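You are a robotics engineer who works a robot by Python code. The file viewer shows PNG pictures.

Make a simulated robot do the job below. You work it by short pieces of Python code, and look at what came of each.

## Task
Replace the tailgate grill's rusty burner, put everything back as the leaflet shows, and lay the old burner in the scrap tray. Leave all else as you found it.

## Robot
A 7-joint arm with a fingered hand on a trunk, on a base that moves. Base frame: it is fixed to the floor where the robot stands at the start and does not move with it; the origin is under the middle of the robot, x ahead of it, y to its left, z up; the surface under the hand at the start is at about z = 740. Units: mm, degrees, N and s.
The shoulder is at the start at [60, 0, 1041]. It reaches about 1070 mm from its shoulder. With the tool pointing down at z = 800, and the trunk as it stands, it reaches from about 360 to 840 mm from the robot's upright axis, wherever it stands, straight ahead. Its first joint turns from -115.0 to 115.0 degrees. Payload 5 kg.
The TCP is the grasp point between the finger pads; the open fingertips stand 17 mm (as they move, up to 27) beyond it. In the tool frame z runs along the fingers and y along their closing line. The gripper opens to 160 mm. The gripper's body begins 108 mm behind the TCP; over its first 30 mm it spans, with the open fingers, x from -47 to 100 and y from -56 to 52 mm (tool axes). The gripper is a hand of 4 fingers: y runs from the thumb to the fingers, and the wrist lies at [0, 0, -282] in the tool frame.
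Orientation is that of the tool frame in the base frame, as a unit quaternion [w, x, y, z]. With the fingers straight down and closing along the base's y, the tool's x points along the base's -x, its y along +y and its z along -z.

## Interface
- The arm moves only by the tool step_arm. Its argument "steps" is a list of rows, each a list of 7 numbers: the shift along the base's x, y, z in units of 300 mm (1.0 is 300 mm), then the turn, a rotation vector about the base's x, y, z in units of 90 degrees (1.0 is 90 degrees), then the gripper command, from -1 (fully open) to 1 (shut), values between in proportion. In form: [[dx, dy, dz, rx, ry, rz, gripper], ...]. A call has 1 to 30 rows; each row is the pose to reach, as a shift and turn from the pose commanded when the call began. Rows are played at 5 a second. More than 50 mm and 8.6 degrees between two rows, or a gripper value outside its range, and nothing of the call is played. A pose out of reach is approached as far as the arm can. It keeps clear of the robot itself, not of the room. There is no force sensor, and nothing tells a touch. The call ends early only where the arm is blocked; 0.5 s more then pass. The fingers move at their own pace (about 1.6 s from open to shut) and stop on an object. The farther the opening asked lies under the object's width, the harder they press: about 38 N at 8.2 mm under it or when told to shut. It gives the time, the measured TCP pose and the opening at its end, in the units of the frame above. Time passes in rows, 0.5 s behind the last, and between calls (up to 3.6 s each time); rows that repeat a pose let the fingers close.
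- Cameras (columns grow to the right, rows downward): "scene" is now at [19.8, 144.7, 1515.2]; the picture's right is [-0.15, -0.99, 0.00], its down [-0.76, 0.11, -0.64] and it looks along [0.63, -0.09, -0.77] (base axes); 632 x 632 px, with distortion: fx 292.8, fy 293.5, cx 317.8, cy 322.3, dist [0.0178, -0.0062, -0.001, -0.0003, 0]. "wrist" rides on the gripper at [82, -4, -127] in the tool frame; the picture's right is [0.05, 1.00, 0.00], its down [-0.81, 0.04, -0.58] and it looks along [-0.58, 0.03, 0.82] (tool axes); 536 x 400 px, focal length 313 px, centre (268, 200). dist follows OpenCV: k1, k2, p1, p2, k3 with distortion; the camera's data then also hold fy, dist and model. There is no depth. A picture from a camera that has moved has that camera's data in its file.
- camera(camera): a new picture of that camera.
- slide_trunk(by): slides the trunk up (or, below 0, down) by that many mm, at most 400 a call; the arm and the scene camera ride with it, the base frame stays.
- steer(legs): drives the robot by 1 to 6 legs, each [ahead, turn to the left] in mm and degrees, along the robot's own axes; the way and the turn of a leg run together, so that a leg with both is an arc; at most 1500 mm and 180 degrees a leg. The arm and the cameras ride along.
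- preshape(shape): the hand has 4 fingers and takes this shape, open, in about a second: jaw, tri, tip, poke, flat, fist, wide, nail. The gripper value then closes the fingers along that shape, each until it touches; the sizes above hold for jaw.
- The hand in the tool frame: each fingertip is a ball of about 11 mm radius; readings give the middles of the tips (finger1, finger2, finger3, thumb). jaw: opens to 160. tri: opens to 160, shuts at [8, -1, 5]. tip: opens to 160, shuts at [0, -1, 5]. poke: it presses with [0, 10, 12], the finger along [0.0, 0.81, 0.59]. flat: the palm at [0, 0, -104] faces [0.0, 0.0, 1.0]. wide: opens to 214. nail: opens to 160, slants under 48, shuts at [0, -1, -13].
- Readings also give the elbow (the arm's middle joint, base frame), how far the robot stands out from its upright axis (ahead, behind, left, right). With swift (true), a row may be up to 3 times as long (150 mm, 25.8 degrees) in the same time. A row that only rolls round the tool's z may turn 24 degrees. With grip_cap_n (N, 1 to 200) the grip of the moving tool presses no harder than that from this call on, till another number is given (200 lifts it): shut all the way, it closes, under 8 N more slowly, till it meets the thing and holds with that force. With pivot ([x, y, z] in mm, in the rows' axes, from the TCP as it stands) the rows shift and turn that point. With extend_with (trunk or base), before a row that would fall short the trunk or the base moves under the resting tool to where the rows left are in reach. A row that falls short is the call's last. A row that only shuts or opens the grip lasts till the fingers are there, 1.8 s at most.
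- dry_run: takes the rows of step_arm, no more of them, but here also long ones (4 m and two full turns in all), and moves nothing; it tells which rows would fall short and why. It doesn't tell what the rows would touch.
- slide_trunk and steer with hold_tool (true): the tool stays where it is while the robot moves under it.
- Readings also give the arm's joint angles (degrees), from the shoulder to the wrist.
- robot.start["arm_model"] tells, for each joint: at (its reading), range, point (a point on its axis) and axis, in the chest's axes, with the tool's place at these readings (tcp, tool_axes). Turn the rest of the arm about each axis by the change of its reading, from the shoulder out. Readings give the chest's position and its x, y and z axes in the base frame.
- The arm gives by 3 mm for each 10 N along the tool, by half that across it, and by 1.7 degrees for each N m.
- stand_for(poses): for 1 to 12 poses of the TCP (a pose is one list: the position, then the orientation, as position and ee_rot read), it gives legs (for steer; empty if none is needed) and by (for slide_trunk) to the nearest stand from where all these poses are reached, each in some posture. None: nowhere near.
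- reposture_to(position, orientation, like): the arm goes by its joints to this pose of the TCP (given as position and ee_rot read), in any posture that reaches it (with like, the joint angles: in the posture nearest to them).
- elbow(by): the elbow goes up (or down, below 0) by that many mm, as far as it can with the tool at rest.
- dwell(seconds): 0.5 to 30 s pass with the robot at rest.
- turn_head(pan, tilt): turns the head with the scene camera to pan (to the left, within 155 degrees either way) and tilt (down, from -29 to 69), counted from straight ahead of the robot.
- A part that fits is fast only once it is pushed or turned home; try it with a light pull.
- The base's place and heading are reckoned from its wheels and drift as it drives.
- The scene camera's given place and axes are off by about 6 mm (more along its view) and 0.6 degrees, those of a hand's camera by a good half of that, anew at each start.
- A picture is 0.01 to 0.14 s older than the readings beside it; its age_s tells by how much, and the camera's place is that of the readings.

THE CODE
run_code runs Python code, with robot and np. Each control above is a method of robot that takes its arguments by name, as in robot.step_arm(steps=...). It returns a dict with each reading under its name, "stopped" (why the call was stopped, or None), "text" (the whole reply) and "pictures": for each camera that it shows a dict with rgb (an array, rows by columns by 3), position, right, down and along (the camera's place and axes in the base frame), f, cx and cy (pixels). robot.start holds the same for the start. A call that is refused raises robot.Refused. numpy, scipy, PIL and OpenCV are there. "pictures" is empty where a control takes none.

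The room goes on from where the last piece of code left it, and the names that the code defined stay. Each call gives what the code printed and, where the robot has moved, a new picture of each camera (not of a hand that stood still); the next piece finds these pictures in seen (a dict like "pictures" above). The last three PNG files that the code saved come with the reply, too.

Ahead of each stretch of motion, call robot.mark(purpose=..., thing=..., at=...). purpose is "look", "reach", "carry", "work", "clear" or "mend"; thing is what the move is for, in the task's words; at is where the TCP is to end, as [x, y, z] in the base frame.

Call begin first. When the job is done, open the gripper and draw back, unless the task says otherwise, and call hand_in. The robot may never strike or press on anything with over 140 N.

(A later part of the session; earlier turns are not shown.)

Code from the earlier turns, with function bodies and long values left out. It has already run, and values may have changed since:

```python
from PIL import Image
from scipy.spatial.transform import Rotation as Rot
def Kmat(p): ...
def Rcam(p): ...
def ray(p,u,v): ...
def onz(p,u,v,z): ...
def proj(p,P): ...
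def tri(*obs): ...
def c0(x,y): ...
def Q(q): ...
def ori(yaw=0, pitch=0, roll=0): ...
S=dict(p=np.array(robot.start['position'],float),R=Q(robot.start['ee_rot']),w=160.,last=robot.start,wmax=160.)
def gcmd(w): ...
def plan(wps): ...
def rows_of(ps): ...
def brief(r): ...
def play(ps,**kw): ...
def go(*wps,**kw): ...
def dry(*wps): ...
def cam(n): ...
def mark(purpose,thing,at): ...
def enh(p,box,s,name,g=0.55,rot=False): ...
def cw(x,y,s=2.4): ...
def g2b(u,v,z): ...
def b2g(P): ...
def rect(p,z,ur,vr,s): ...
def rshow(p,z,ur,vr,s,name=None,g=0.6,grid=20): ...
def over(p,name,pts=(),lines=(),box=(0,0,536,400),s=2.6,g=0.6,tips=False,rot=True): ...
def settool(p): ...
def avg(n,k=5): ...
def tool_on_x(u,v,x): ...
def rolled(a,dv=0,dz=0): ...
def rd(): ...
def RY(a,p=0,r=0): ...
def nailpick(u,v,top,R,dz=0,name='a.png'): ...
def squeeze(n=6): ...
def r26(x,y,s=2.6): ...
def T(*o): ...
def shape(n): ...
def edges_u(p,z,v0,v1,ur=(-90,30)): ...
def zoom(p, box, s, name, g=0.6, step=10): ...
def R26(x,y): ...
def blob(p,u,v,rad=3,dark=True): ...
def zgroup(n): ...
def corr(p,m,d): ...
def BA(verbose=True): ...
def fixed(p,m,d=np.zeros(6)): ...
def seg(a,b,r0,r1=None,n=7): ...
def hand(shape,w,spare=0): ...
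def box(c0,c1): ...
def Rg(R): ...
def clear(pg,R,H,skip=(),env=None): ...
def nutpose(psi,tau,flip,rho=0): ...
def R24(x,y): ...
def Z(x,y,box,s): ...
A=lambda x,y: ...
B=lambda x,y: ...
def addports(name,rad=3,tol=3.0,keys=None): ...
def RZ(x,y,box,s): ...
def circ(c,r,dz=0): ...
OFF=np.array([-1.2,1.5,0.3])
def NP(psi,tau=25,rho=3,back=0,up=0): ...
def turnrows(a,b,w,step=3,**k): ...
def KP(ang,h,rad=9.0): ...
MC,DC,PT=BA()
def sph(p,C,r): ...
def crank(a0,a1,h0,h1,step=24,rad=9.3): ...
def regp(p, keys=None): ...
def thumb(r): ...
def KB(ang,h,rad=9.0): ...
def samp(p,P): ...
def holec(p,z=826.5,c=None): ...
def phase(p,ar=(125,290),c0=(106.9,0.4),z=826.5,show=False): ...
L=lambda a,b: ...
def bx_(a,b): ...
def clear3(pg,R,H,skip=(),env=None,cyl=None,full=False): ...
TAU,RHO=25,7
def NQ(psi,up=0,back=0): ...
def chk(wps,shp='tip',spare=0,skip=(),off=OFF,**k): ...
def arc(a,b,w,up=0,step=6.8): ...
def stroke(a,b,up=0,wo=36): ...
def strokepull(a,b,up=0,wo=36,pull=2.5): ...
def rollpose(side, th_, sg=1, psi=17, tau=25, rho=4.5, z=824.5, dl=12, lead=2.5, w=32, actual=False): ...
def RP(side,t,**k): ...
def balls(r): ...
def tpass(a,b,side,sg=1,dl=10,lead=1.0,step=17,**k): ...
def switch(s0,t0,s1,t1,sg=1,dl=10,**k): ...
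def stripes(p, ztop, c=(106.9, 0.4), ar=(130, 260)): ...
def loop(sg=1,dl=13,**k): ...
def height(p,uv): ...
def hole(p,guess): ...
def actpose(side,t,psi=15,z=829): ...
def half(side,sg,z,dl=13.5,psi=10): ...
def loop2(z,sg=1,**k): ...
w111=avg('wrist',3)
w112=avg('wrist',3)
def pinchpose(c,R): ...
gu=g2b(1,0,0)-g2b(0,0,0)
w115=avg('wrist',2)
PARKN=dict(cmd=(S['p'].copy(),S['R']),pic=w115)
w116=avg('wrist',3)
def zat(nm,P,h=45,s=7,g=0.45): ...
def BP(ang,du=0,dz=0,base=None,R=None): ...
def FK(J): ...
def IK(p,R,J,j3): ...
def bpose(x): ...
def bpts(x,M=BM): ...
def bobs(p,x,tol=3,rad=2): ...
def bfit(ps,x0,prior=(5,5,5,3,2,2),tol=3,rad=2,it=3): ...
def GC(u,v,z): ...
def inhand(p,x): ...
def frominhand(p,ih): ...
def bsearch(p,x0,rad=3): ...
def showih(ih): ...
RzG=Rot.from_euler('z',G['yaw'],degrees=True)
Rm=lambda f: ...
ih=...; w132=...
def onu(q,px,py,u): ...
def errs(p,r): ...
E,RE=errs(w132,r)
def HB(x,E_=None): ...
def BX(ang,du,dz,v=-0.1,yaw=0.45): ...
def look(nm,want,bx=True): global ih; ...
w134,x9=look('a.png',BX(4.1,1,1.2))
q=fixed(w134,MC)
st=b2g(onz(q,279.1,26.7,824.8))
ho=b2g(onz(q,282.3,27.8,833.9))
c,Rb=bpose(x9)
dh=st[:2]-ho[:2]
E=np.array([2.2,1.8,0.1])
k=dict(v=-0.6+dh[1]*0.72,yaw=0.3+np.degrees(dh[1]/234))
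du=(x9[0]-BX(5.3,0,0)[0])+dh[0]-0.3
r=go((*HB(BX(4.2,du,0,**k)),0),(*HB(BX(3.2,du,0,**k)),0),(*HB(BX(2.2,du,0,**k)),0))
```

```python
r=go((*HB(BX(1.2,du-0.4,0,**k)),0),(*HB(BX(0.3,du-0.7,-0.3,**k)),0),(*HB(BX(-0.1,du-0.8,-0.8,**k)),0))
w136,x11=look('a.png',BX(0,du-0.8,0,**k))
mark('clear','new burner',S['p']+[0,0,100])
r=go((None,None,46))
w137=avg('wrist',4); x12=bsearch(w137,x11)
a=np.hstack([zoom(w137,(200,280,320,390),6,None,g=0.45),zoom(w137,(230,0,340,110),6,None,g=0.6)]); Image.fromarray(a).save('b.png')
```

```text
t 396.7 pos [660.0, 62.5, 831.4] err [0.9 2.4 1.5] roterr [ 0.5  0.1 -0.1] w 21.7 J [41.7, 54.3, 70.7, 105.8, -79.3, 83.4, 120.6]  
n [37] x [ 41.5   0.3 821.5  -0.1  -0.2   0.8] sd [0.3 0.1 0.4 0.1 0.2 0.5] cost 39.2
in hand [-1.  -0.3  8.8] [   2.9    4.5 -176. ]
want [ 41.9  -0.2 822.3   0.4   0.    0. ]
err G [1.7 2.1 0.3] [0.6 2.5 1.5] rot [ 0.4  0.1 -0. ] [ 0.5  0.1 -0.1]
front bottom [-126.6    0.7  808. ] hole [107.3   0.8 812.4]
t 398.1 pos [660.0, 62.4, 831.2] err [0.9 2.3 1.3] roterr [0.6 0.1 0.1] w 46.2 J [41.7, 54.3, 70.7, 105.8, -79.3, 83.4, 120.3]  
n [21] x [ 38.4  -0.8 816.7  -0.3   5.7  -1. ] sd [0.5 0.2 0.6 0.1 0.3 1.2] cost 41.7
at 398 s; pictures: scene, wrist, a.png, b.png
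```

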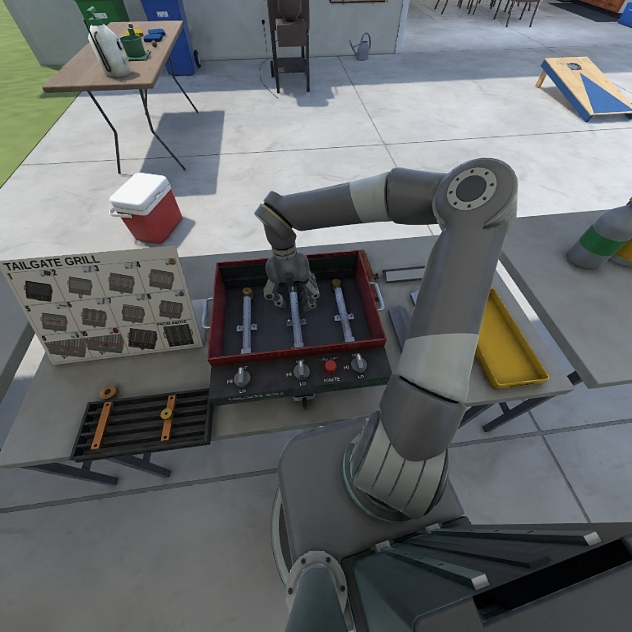

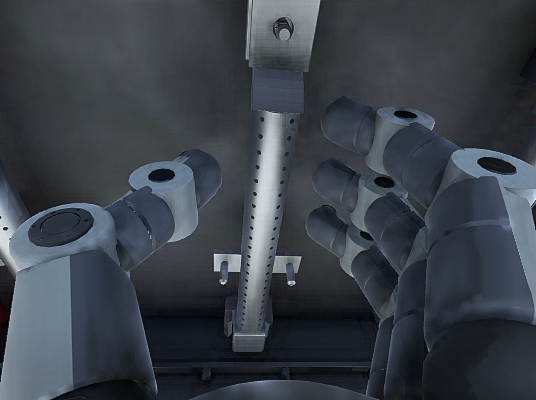

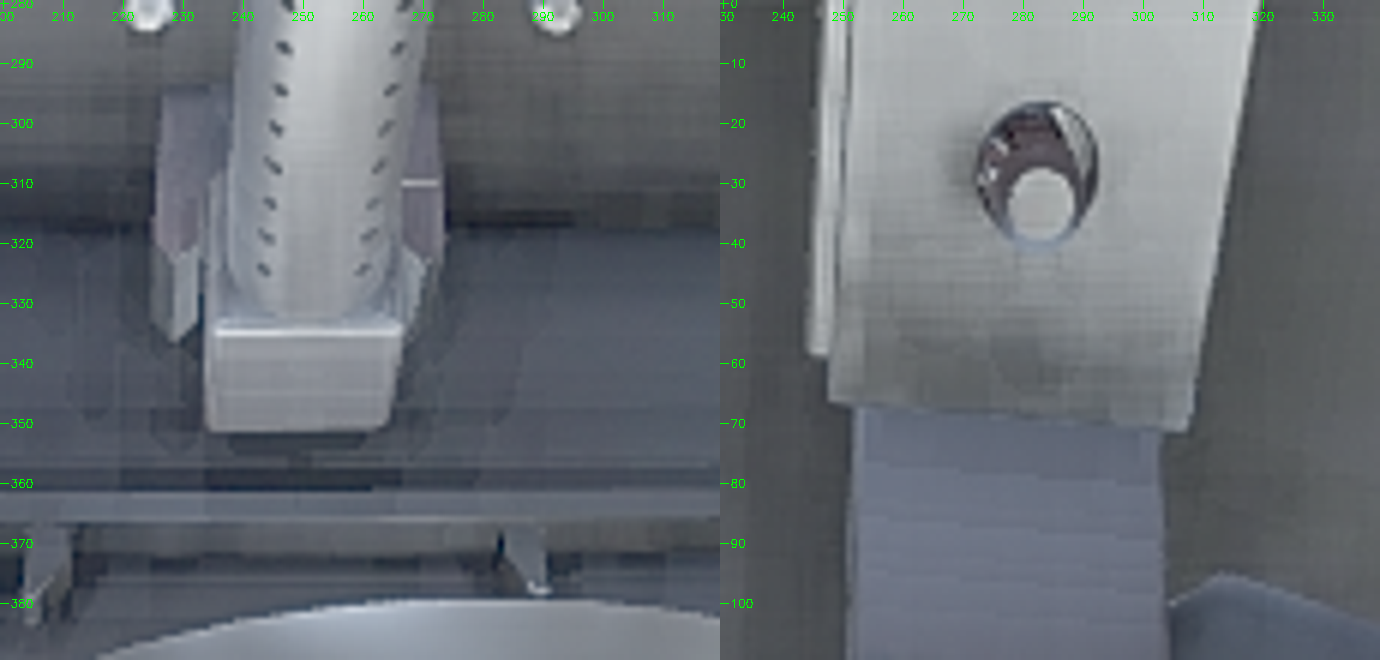

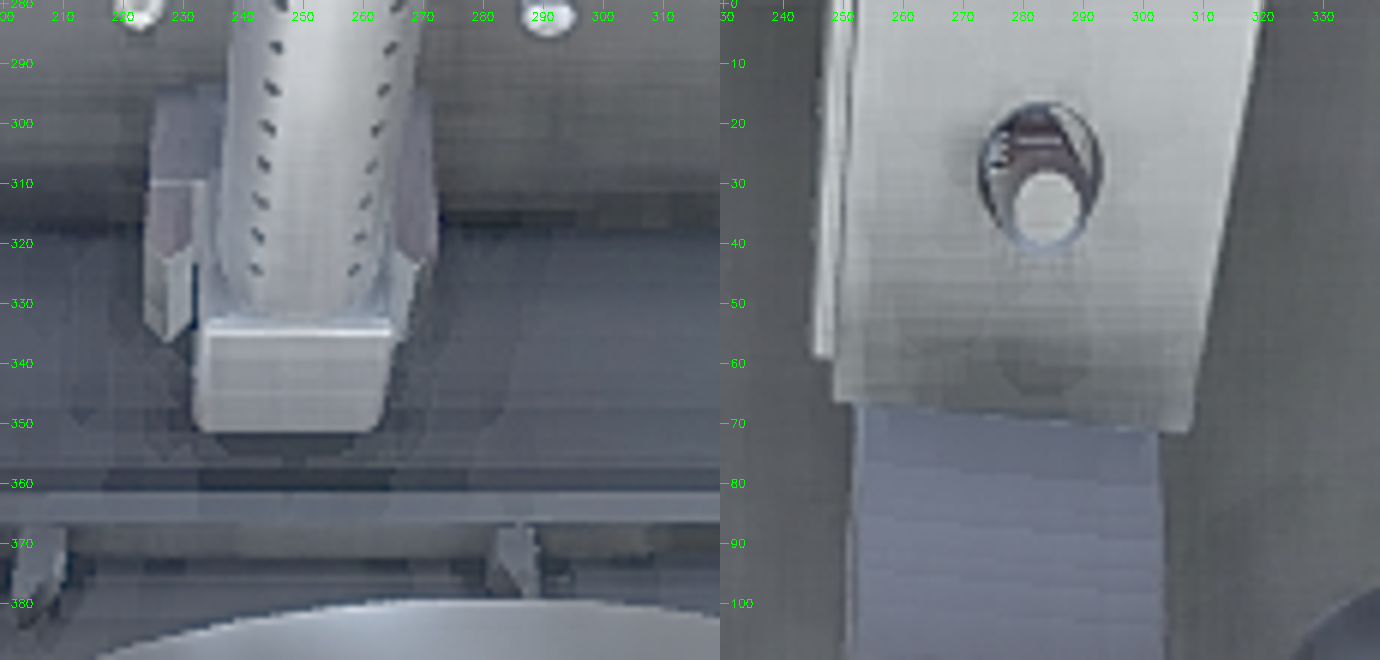

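```python
r=go((S['p']+[0,0,25],None,48,25),(g2b(38,0,935),RY(-176),60,42))
mark('reach','thumb nut',PARKN['cmd'][0])
pN,RN=PARKN['cmd']
r=go((g2b(-60,120,960),RY(-105,0,0),100,45,14.5),(g2b(-170,260,945),RY(-35,10,2),140,45,14.5),(g2b(-245,335,885),RN,160,45,14.5),swift=True)
shape('tip')
r=go((pN+[-6,0,45],RN,75,16),(pN+[-2,0,22],RN,46,8),(pN+[-0.7,-0.5,10],RN,42,12))
w138=avg('wrist',3); errs(w138,r); print(r['fingertips'])
uv=hole(w138,(268,170)); print(uv)
print('now',b2g(onz(fixed(w138,MC),*uv,791.5)),'at release',b2g(onz(fixed(w116,MC),268.3,188,791.5)),b2g(w116['tcp']),b2g(w115['tcp']),b2g(pN))
zoom(w138,(195,100,345,220),7,'a.png');
```

```text
t 399.2 pos [656.2, 64.1, 934.4] err [ 0.4  2.  -0.6] roterr [ 0.1 -0.   0.4] w 58.4 J [50.8, 46.1, 82.5, 106.5, -73.5, 87.0, 114.2]  
t 402.3 pos [419.9, 433.2, 882.3] err [ 1.   2.1 -2.7] roterr [-0.7 -0.2 -0. ] w 159.9 J [-12.7, 44.8, 76.3, 119.4, -101.5, 86.9, 16.7]  
t 403.2 pos [419.8, 433.6, 882.3] err [ 0.9  2.5 -2.7] roterr [-0.3 -0.2  0.1] w 159.9 J [-12.2, 44.8, 76.6, 119.7, -101.6, 86.5, 17.0]  
t 405.5 pos [426.2, 436.4, 800.9] err [ 1.6  3.2 -0.4] roterr [-0.5 -0.2 -0.1] w 52.7 J [-17.6, 52.0, 67.2, 120.7, -110.1, 82.4, 25.5]  
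err G [ 1.1  2.  -0.8] [ 1.1  3.4 -0.4] rot [-0.5  0.   0.2] [-0.5 -0.2 -0.1]
[[30.3, 119.1, -10.6], [0.4, 31.9, 5.6], [-29.8, 119.8, -11.6], [-0.3, -44.3, 3.4]]
(np.float64(267.8414836484303), np.float64(170.598867445798))
now [-236.7  340.   791.5] at release [-236.5  341.3  791.5] [-239.7  341.   791.2] [-239.6  339.4  791.9] [-239.   338.4  791.3]
at 406 s; pictures: scene, wrist, a.png
```

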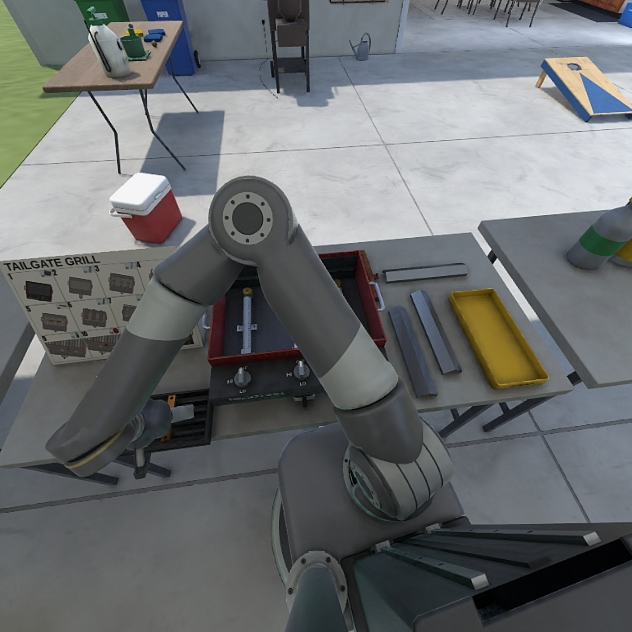

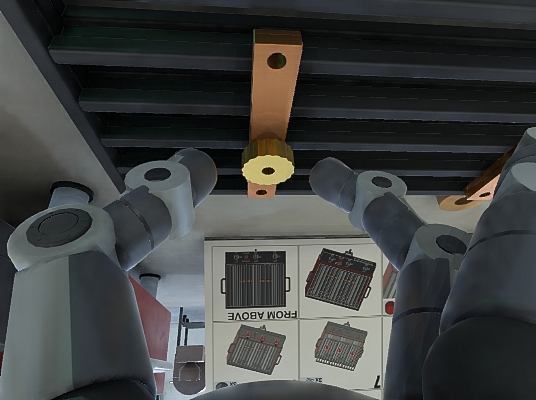

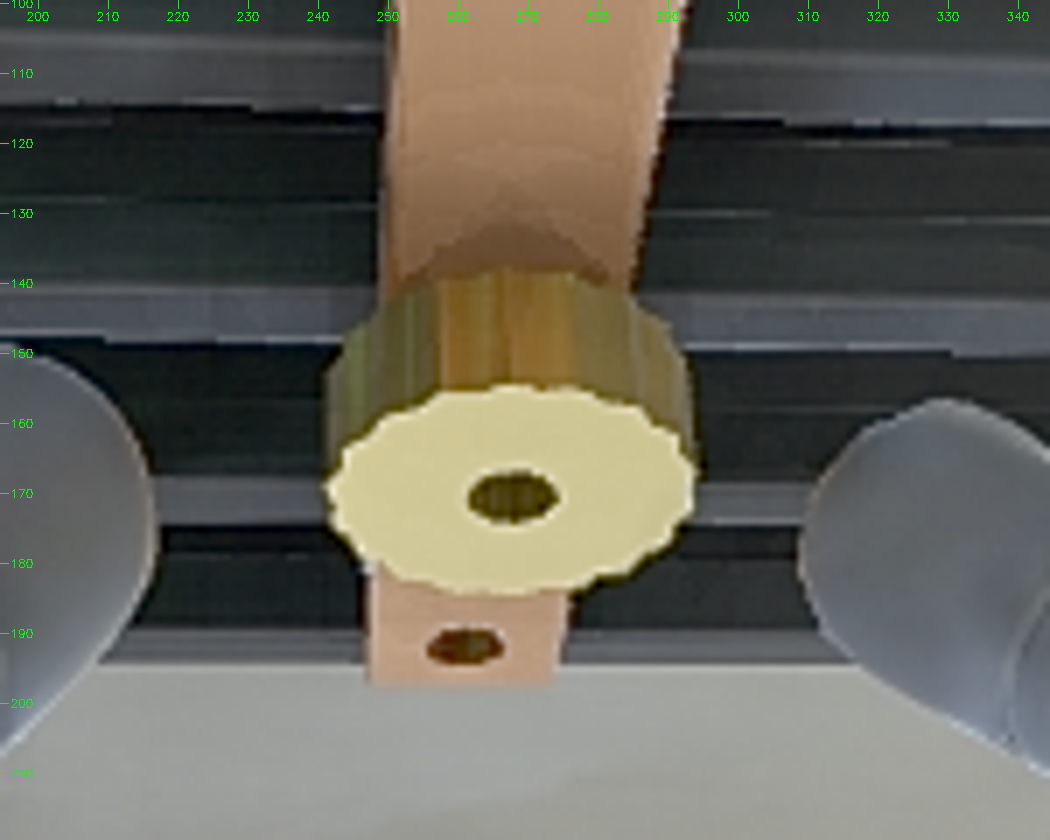

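```python
pc=S['p']-0.8*gu+[0,0,-9]
r=go((S['p']-0.4*gu+[0,0,-4],RN,38),(pc,RN,34),(pc,RN,32)); print(r['fingertips'])
w139=avg('wrist',2); print(hole(w139,(268,186)))
r=go((None,None,0),grip_cap_n=22); print(r['fingertips'])
w140=avg('wrist',3); print(hole(w140,(268,186)))
a=np.hstack([zoom(p,(215,115,325,215),4.2,None) for p in (w139,w140,w115)]); Image.fromarray(a).save('a.png')
```

```text
t 407.0 pos [423.8, 435.9, 793.2] err [-0.   2.6  0.9] roterr [-0.5 -0.2 -0.1] w 33.1 J [-18.1, 53.3, 66.8, 120.7, -111.6, 82.9, 26.3]  
[[28.9, 125.0, -14.5], [0.2, 26.7, 6.4], [-30.3, 121.6, -13.0], [-1.0, -29.1, 4.0]]
(np.float64(259.51589089758875), np.float64(186.39825786515487))
t 408.1 pos [423.9, 435.9, 793.1] err [0.1 2.6 0.8] roterr [-0.5 -0.2 -0.1] w 21.1 J [-18.1, 53.3, 66.7, 120.7, -111.6, 82.8, 26.3]  
[[29.6, 118.3, -10.2], [-0.2, 19.1, 5.7], [-30.3, 116.1, -6.8], [0.5, -22.2, 4.2]]
(np.float64(266.54984669767094), np.float64(187.01604165885308))
at 408 s; pictures: scene, wrist, a.png
```

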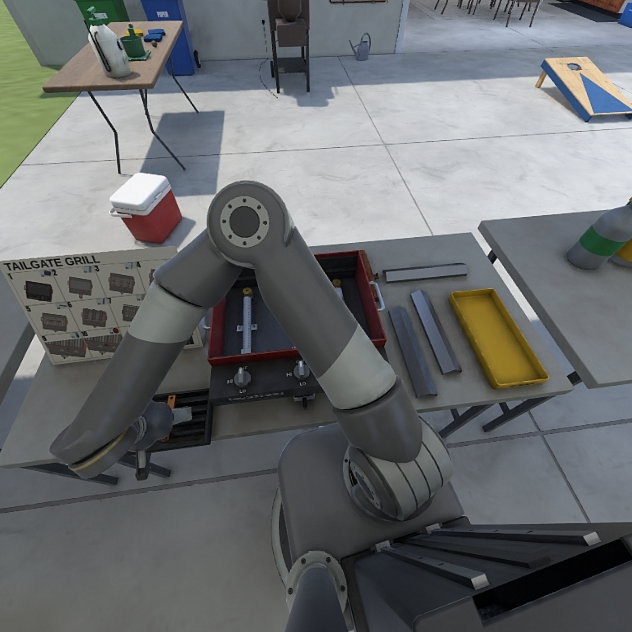

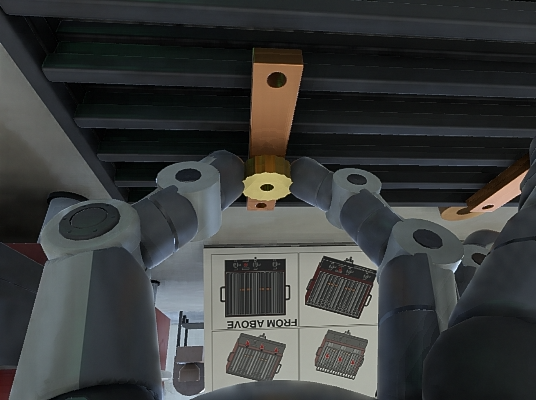

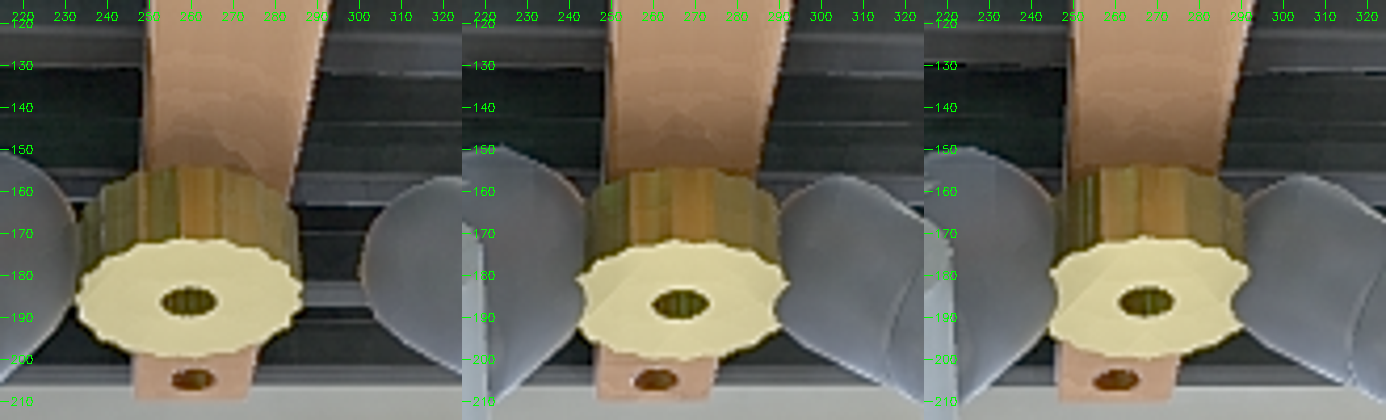

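```python
NUT=np.array([106.3,0.6,826.5]); RHO=4.5
OFF0=OFF.copy(); OFF=np.array([-0.2,2.2,0.0])
Rn=lambda a: nutpose(a,TAU,0,RHO)[1]
mark('carry','thumb nut',NQ(30,0)[0])
r=go((S['p']+[0,0,8],RN,0,8),(S['p']+[0,0,40],RN,0,32),(g2b(-205,305,900),Rn(3),0,42),(g2b(-120,215,947),Rn(10),0,45),(g2b(20,60,947),Rn(22),0,45),(g2b(80,10,900),Rn(28),0,40),(*NQ(30,24),0,28),(*NQ(30,11),0,13)); balls(r)
w141=avg('wrist',4); errs(w141,r); print(hole(w141,(267,186)))
a=np.hstack([zoom(p,(215,105,325,205),6,None) for p in (w112,w141)]); Image.fromarray(a).save('a.png')
print(b2g(w112['tcp']),b2g(w141['tcp']))
```

```text
t 412.2 pos [722.3, 52.8, 844.0] err [1.  1.5 1.2] roterr [-0.1 -0.4  0.1] w 21.1 J [61.9, 66.7, 84.5, 119.1, -99.1, 59.6, -70.7]  
th [117.1 -18.8 839.5] rad 22.2 theta 29.0 [0.9, -22.1, 2.9] | f2 [ 97.1  17.3 840.2] rad 19.1 theta 29.0 [-0.2, 19.1, 5.7] | 
err G [1.2 0.9 1.3] [0.8 1.7 1.2] rot [-0.3 -0.3  0.2] [-0.1 -0.5  0.1]
(np.float64(267.2003783929429), np.float64(187.7827462189993))
[104.5  -0.1 835.7] [105.5  -1.2 844.1]
at 412 s; pictures: scene, wrist, a.png
```

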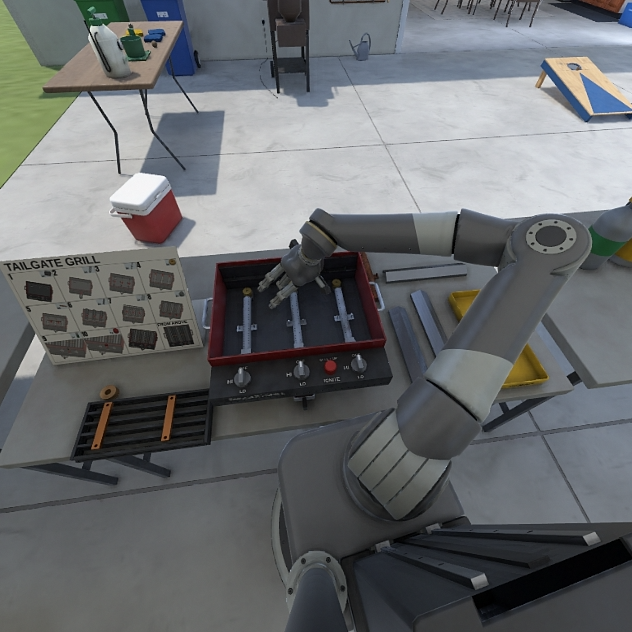

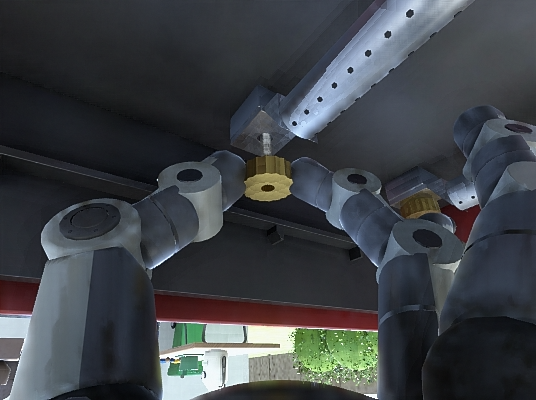

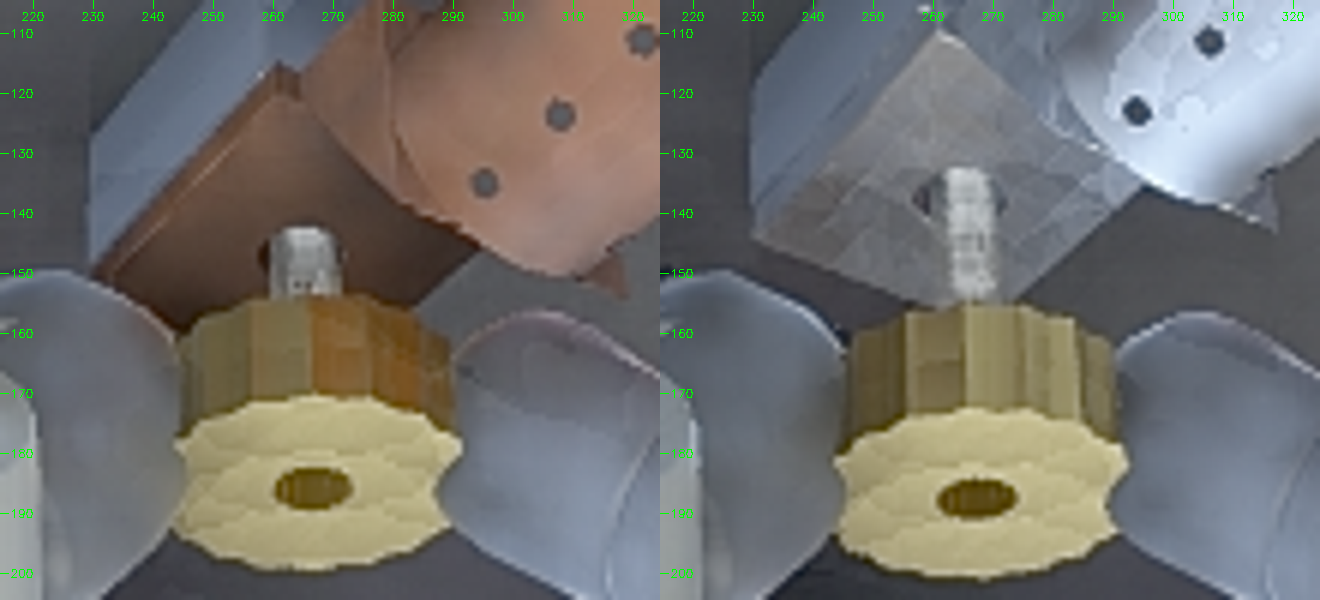

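```python
OFF=np.array([0.4,1.8,0.8])
mark('work','thumb nut',NQ(2,0)[0])
r=go((*NQ(30,8),0),(*NQ(30,5),0),(*NQ(31,3),0)); balls(r); print(r['elbow'])
w142=avg('wrist',4); errs(w142,r); print(hole(w142,(267,186)),b2g(w142['tcp']))
a=np.hstack([zoom(p,(215,105,325,205),6,None) for p in (w112,w142)]); Image.fromarray(a).save('a.png')
```

```text
t 413.1 pos [723.4, 53.8, 833.5] err [ 2.7  2.1 -0.5] roterr [-0.2 -0.2  0.1] w 21.1 J [61.7, 67.7, 83.8, 119.1, -100.0, 59.3, -71.4]  
th [118.4 -17.5 829. ] rad 21.7 theta 34.0 [0.9, -22.1, 2.9] | f2 [ 97.7  18.3 829.7] rad 19.7 theta 26.0 [-0.2, 19.1, 5.7] | 
[364.9, -297.9, 1183.5]
err G [1.4 0.8 0.7] [ 2.4  2.4 -0.5] rot [-0.2 -0.3  0.2] [-0.2 -0.2  0.1]
(np.float64(267.18314598783246), np.float64(187.79896740203355)) [105.2  -1.  834.7]
at 413 s; pictures: scene, wrist, a.png
```

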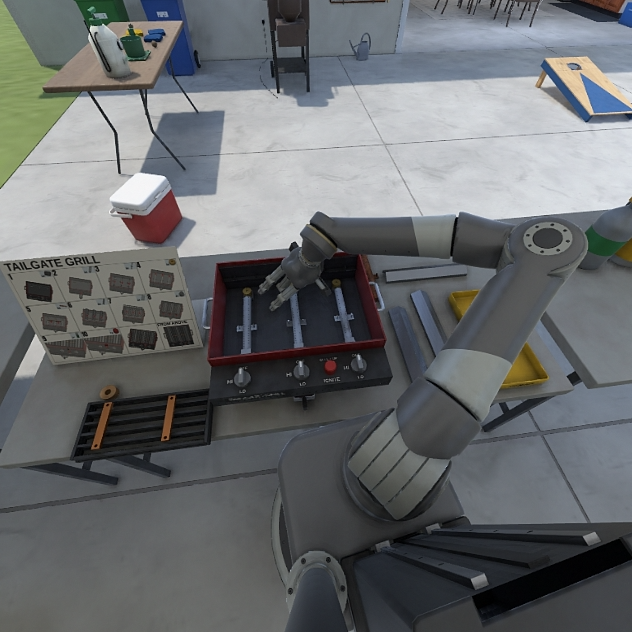

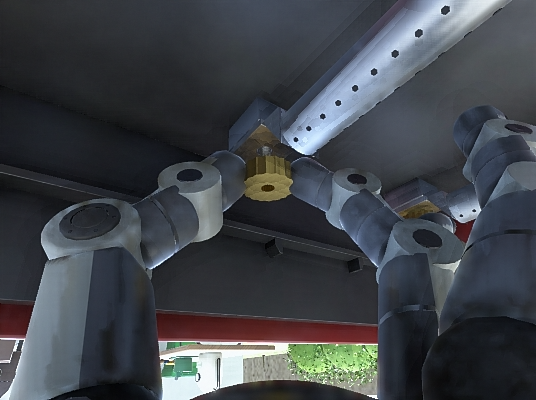

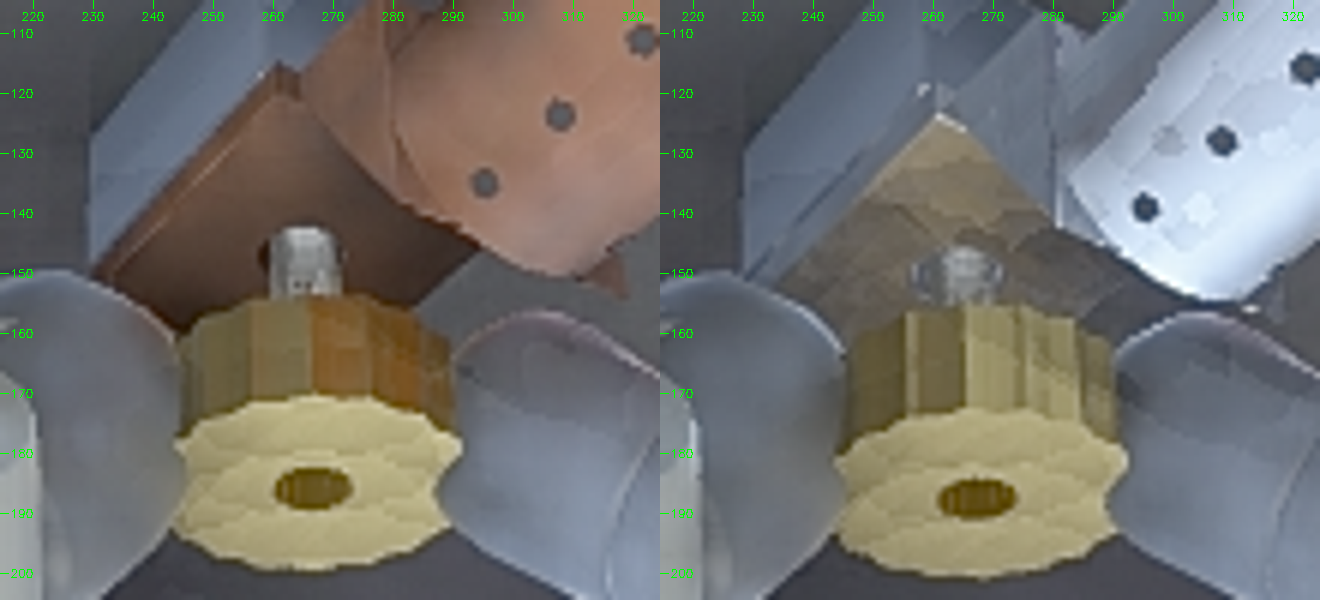

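```python
OFF=np.array([0.6,1.6,0.3])
r=go((*NQ(33,0.5),0),(*NQ(34,-1.8),0),*arc(34,4,0,-2.2),grip_cap_n=30); balls(r)
w143=avg('wrist',2)
r=go((None,None,36),*arc(4,34,36,-0.5,8.3),(None,None,0),*arc(34,10,0,-1.8),(*NQ(6,0.5),0),(*NQ(4,2.5),0)); balls(r)
w144=avg('wrist',3); errs(w144,r); print(hole(w143,(267,186)),hole(w144,(267,186)))
a=np.hstack([zoom(p,(215,105,325,205),4.2,None) for p in (w111,w143,w144)]); Image.fromarray(a).save('a.png')
```

```text
t 414.9 pos [722.4, 54.6, 829.8] err [1.7 1.6 0.5] roterr [-0.4 -0.2 -0.2] w 20.6 J [55.7, 63.1, 81.4, 122.3, -113.7, 66.3, -32.9]  
th [107.6 -20.4 825.4] rad 21.0 theta 4.0 [0.9, -22.1, 2.9] | f2 [105.1  20.6 826.6] rad 20.1 theta 4.0 [0.1, 19.0, 4.8] | 
t 419.6 pos [723.5, 55.1, 830.9] err [ 2.8  2.1 -3.1] roterr [-0.5 -0.1  0.2] w 22.4 J [55.7, 62.3, 81.3, 122.2, -112.6, 65.5, -33.2]  
th [109.8 -20.4 827.5] rad 21.3 theta 10.0 [-0.4, -22.8, 2.4] | f2 [106.5  20.  827.9] rad 19.4 theta -1.0 [-0.4, 17.7, 4.7] | 
err G [ 2.5  1.8 -3.2] [ 2.5  2.5 -3.1] rot [-0.5 -0.1  0.3] [-0.5 -0.1  0.2]
(np.float64(267.0077568705875), np.float64(187.8725418901312)) (np.float64(264.61687276768), np.float64(185.92318755456782))
at 420 s; pictures: scene, wrist, a.png
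```

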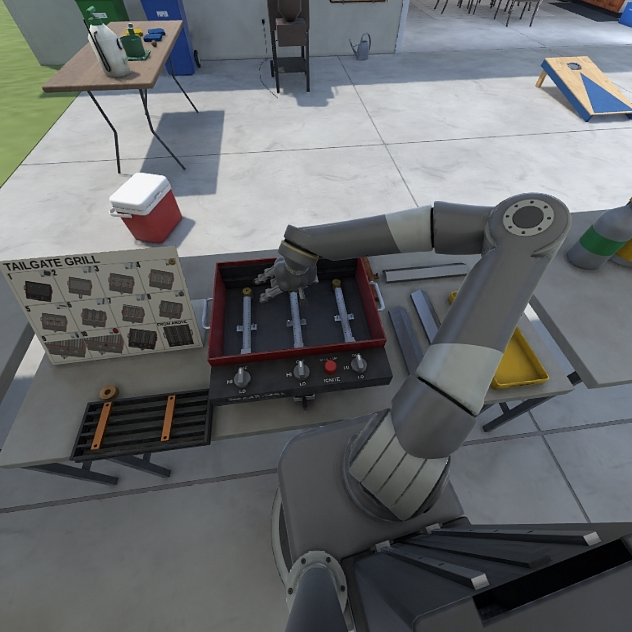

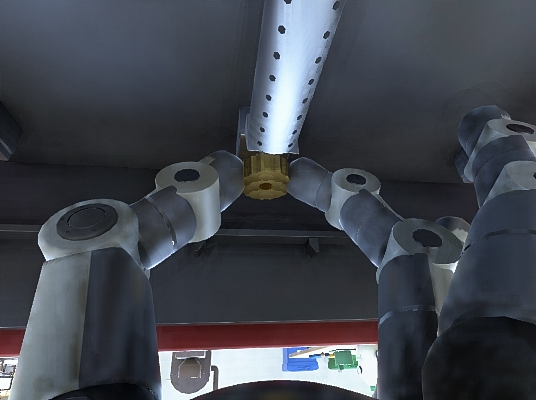

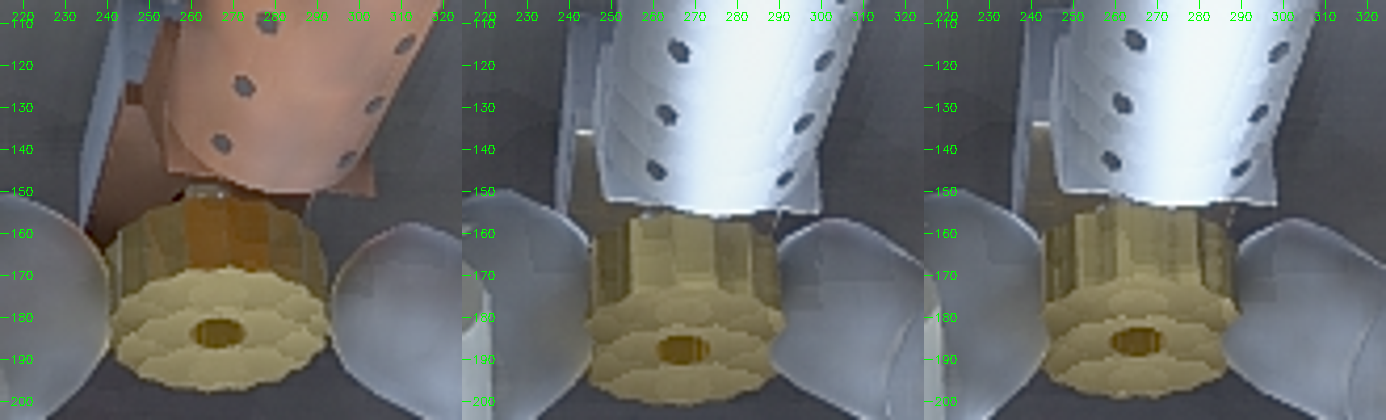

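```python
NUT=np.array([107.3,0.5,826.5]); OFF=np.array([2.0,1.8,1.0])
r=go((*NQ(5,0.5),33),(*NQ(10,0.5),32),*half(-1,-1,827.5)[1:],grip_cap_n=200); balls(r)
r=go(*half(1,-1,827.5)); balls(r)
w145=avg('wrist',2)
r=go(*loop2(827,-1),*loop2(827,-1)[:14]); 
r=go(*loop2(827,-1)[14:],*loop2(826.5,-1)); balls(r)
w146=avg('wrist',3); print(len(loop2(827,-1)),hole(w145,(295,175)),hole(w146,(295,173)))
a=np.hstack([zoom(p,(245,100,345,200),6.5,None) for p in (w145,w146)]); Image.fromarray(a).save('a.png')
```

```text
t 421.9 pos [710.5, 67.4, 832.0] err [ 1.  -6.8 -0.3] roterr [-0.8  0.1 -1.1] w 35.1 J [55.7, 62.3, 82.0, 123.9, -111.8, 64.8, -36.3]  
th [ 99.5 -19.9 826.4] rad 21.8 theta -21.0 [0.0, -33.5, 4.1] | f2 [ 89.1  36.3 828.8] rad 40.2 theta 27.0 [0.0, 23.7, 5.0] | 
t 424.2 pos [731.3, 40.2, 833.9] err [ 1.7 10.3  2.5] roterr [-0.1 -0.2  0.4] w 36.1 J [59.1, 63.8, 81.8, 120.9, -109.1, 62.3, -43.7]  
th [122.4 -37.2 829.4] rad 40.6 theta 22.0 [0.1, -26.5, 2.9] | f2 [111.7  21.5 829.5] rad 21.4 theta -12.0 [0.0, 33.0, 7.4] | 
t 430.5 pos [728.5, 39.6, 832.9] err [0.5 7.5 2. ] roterr [-0.1 -0.1  0.4] w 35.8 J [59.1, 63.5, 81.7, 121.1, -108.9, 62.1, -43.5]  
t 434.2 pos [730.4, 39.0, 831.6] err [0.8 9.1 1.2] roterr [-0.1 -0.2  0.4] w 34.9 J [59.1, 63.3, 81.6, 120.8, -108.5, 61.7, -43.7]  
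th [121.9 -39.1 826.2] rad 42.2 theta 20.0 [0.4, -27.2, 3.7] | f2 [111.   20.2 827.2] rad 20.0 theta -11.0 [0.0, 33.0, 7.4] | 
15 (np.float64(298.14330666666666), np.float64(174.00958222222224)) (np.float64(299.21447953351424), np.float64(172.6595577622539))
at 434 s; pictures: scene, wrist, a.png
```

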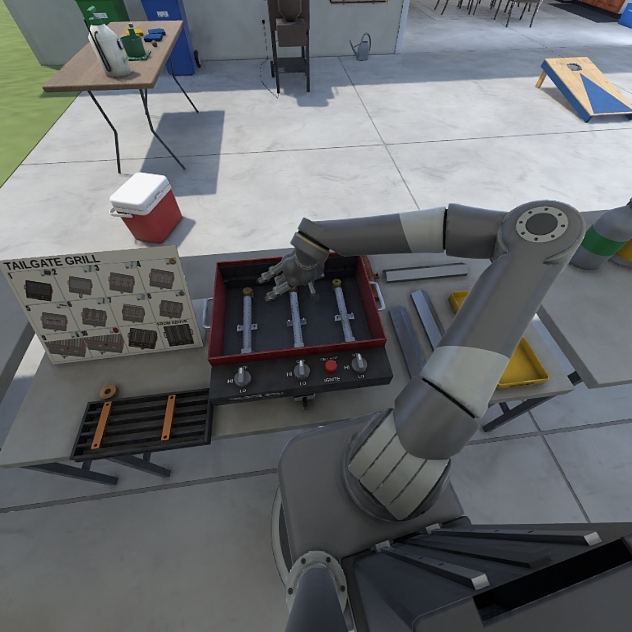

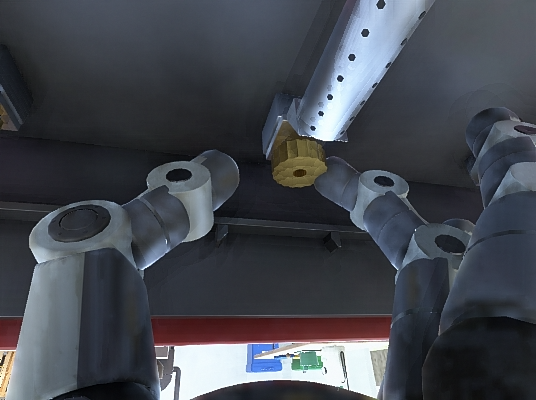

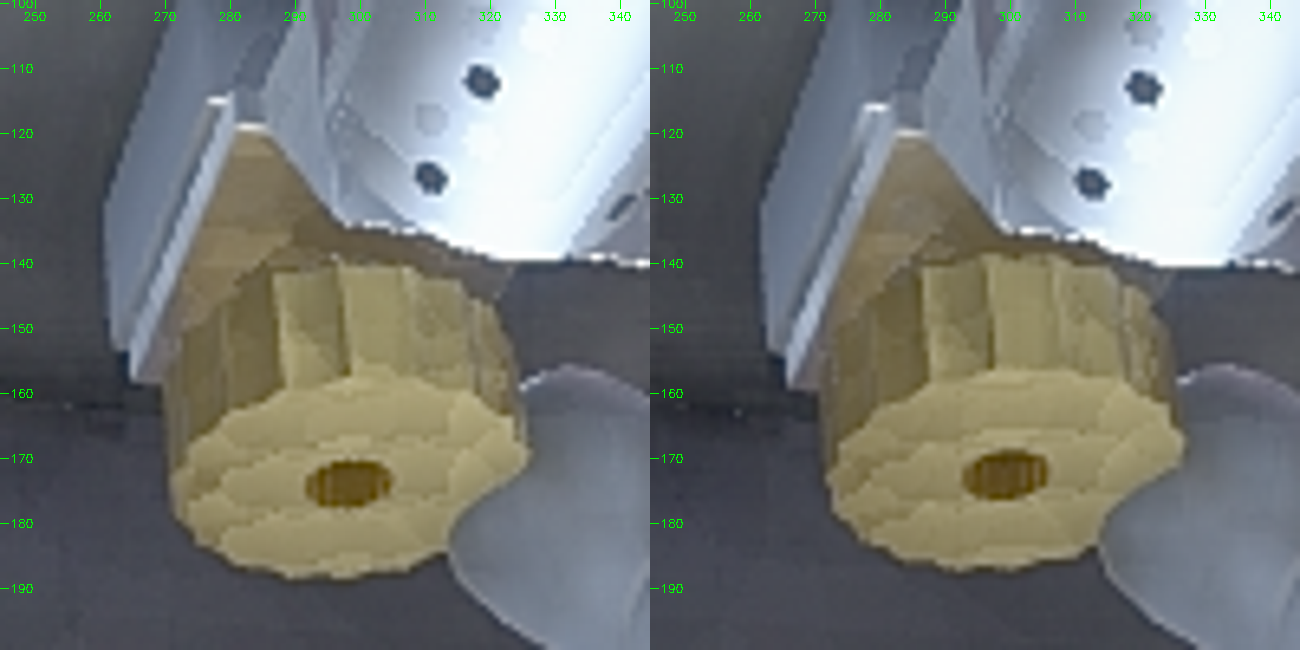

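```python
r=go(*loop2(826,-1),*loop2(825.5,-1))
r=go(*loop2(825,-1),*loop2(824.5,-1))
w147=avg('wrist',2)
r=go(*loop2(824.2,-1),*loop2(824,-1)); balls(r)
w148=avg('wrist',3); print(hole(w147,(299,172)),hole(w148,(299,172)))
a=np.hstack([zoom(p,(245,100,345,200),6.5,None) for p in (w147,w148)]); Image.fromarray(a).save('a.png')
```

```text
t 440.7 pos [730.4, 38.4, 832.2] err [0.8 8.5 2.8] roterr [-0.1 -0.2  0.4] w 36.2 J [58.9, 63.3, 81.2, 120.7, -108.6, 61.5, -43.6]  
t 447.2 pos [730.1, 38.7, 830.0] err [0.5 8.8 1.6] roterr [-0.1 -0.2  0.4] w 34.9 J [58.9, 63.3, 81.0, 120.9, -108.9, 61.2, -43.0]  
t 453.7 pos [728.1, 40.0, 829.8] err [-1.5 10.1  1.9] roterr [-0.3 -0.1  0.7] w 35.8 J [59.1, 63.8, 81.3, 121.1, -109.1, 61.8, -43.7]  
th [120.4 -38.5 824.1] rad 41.2 theta 19.0 [-0.1, -27.5, 4.3] | f2 [108.4  20.8 825.3] rad 20.4 theta -3.0 [0.0, 33.0, 7.4] | 
(np.float64(298.8392318101384), np.float64(175.11598313729573)) (np.float64(296.8101597458904), np.float64(176.608448679604))
at 454 s; pictures: scene, wrist, a.png
```

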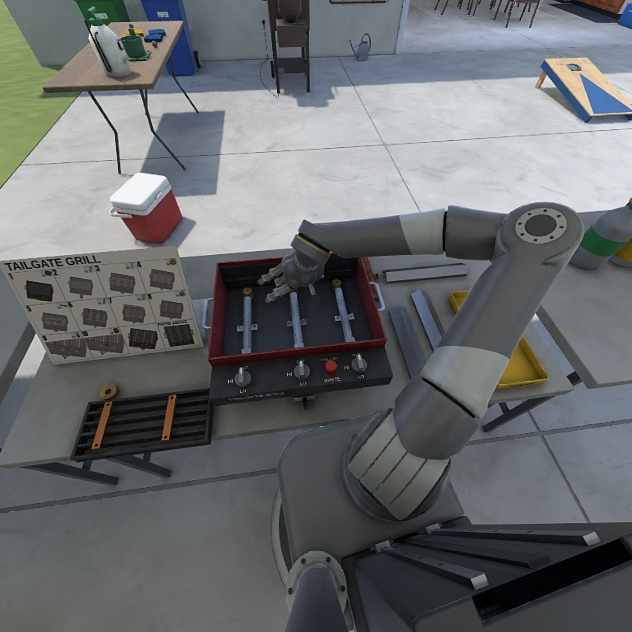

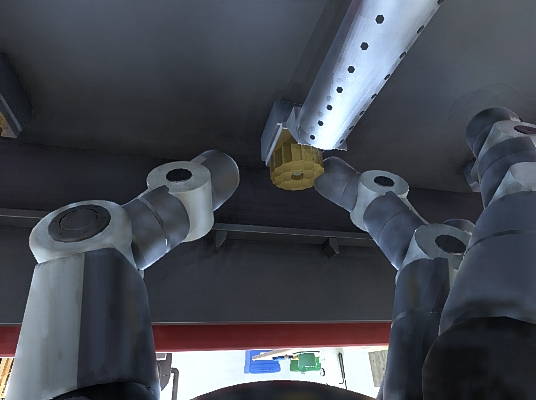

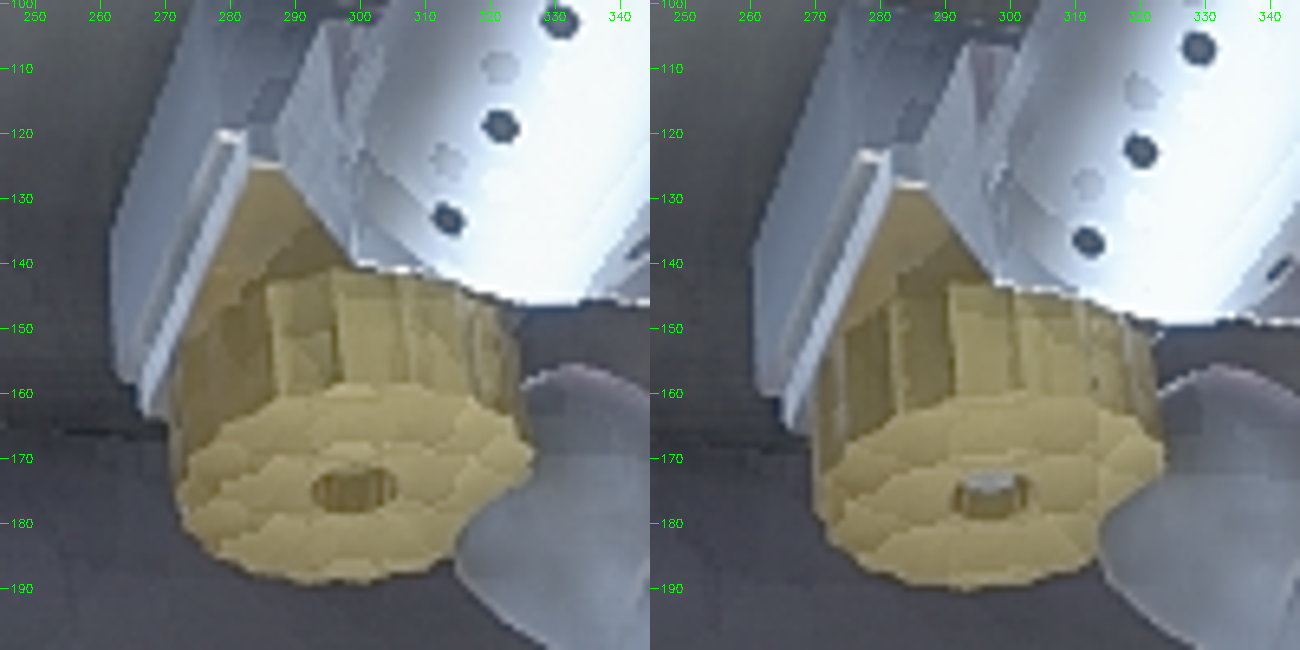

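```python
NUT=np.array([106.9,0.5,823.6]); OFF=np.array([1.6,1.8,0.9]); RHO=5.5
def tight(first=False):
    r=go(*([(*NQ(12),34)]+arc(12,34,36,0,8.3) if first else [(None,None,36)]+arc(6,34,36,0,8.3)),(None,None,0)); a=avg('wrist',2); e0=np.degrees((Q(r['ee_rot'])*S['R'].inv()).as_rotvec())
    r=go(*arc(34,6,0,0,5.7)); balls(r); b=avg('wrist',2); errs(b,r)
    Image.fromarray(np.hstack([zoom(p,(225,130,315,210),7,None) for p in (a,b)])).save('a.png'); print(phase(a,(150,265)),phase(b,(150,265))); return a,b
w149,w150=tight(True)
```

```text
t 456.5 pos [722.0, 52.6, 829.1] err [1.8 1.1 1.1] roterr [-0.3 -0.5  0.1] w 23.0 J [62.0, 67.9, 82.7, 118.3, -96.8, 57.2, -76.6]  
t 458.0 pos [721.6, 54.9, 828.3] err [1.4 2.3 0.3] roterr [-0.4 -0.3  0.1] w 21.9 J [56.8, 62.9, 80.8, 122.6, -111.8, 62.8, -35.1]  
th [110.2 -21.2 822.9] rad 22.0 theta 9.0 [-0.9, -23.7, 4.3] | f2 [104.   21.  825.2] rad 20.7 theta 8.0 [-0.4, 19.0, 5.3] | 
err G [1.2 2.5 0. ] [1.1 2.5 0.3] rot [-0.4 -0.2  0.2] [-0.4 -0.3  0.1]
(array([107.3,   1. ]), np.float64(12.9), np.float64(10.3), np.float64(0.11)) (array([90.3, -4.5]), np.float64(4.0), np.float64(14.0), np.float64(1.14))
at 458 s; pictures: scene, wrist, a.png
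```

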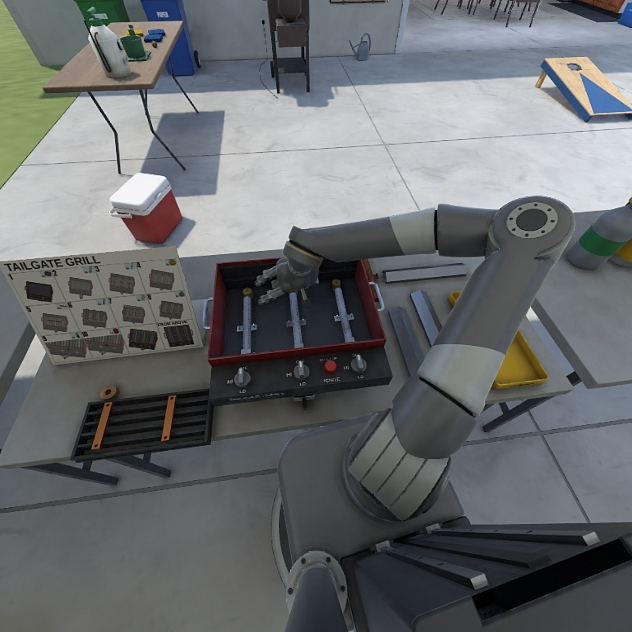

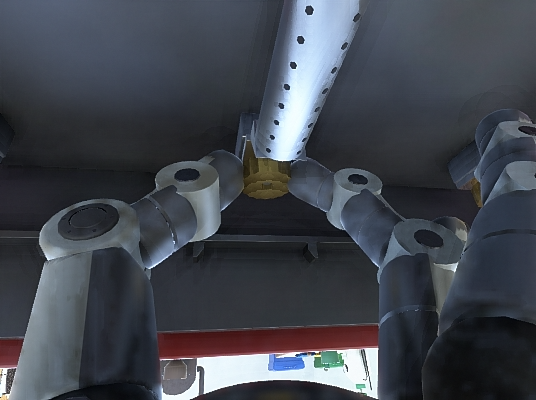

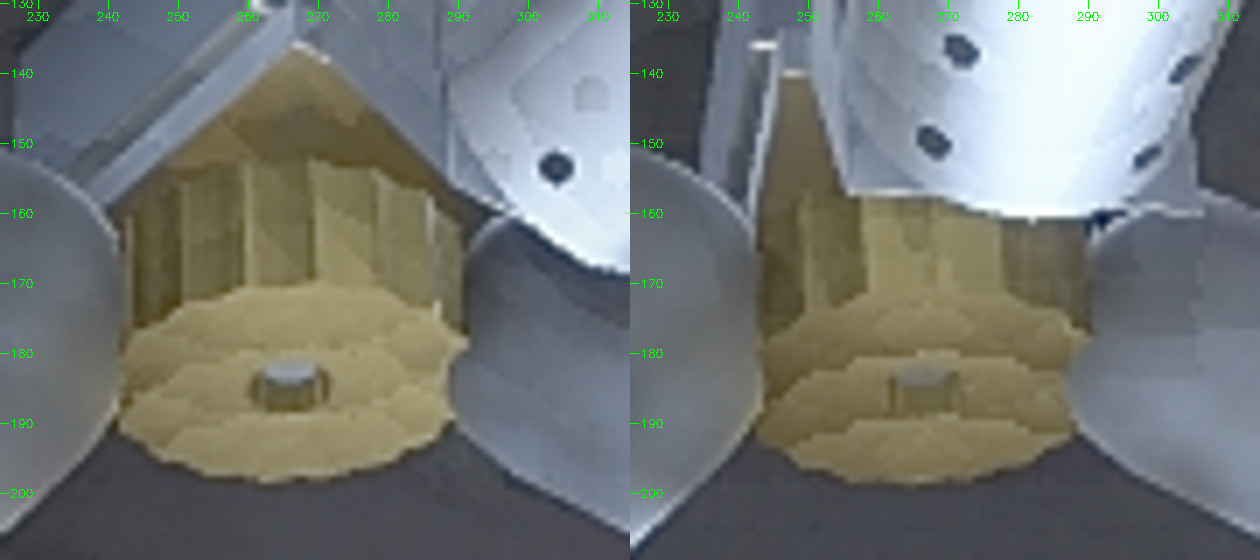

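```python
r=go((None,None,36),*arc(6,34,36,0,8.3),(None,None,0)); w151=avg('wrist',3); errs(w151,r)
r=go(*arc(34,23,0,0,5.7)); balls(r); w152=avg('wrist',3); errs(w152,r)
Image.fromarray(np.hstack([zoom(p,(235,130,305,210),6.5,None) for p in (w149,w151,w152)])).save('a.png'); print([np.round(hole(p,(266,185)),1) for p in (w149,w151,w152)])
```

```text
t 461.7 pos [722.1, 53.6, 828.7] err [1.9 2.1 0.7] roterr [-0.2 -0.5 -0.3] w 19.2 J [62.1, 67.5, 82.5, 118.3, -96.1, 56.4, -76.3]  
err G [1.9 1.  0.2] [1.6 2.3 0.7] rot [-0.2 -0.6 -0.1] [-0.2 -0.5 -0.3]
t 463.0 pos [722.3, 54.2, 828.4] err [2.2 2.3 0.4] roterr [-0.2 -0.5  0.2] w 19.2 J [60.8, 65.4, 81.9, 120.7, -102.5, 57.0, -59.3]  
th [115.4 -18.  824.3] rad 20.4 theta 25.0 [-0.1, -21.8, 2.6] | f2 [ 99.4  18.9 824.7] rad 19.9 theta 22.0 [-0.2, 18.3, 5.9] | 
err G [1.4 0.9 0.2] [1.9 2.6 0.4] rot [-0.2 -0.5  0.5] [-0.1 -0.5  0.2]
[array([265.6, 185.7]), array([266.7, 184.8]), array([266.7, 184.9])]
at 463 s; pictures: scene, wrist, a.png
```

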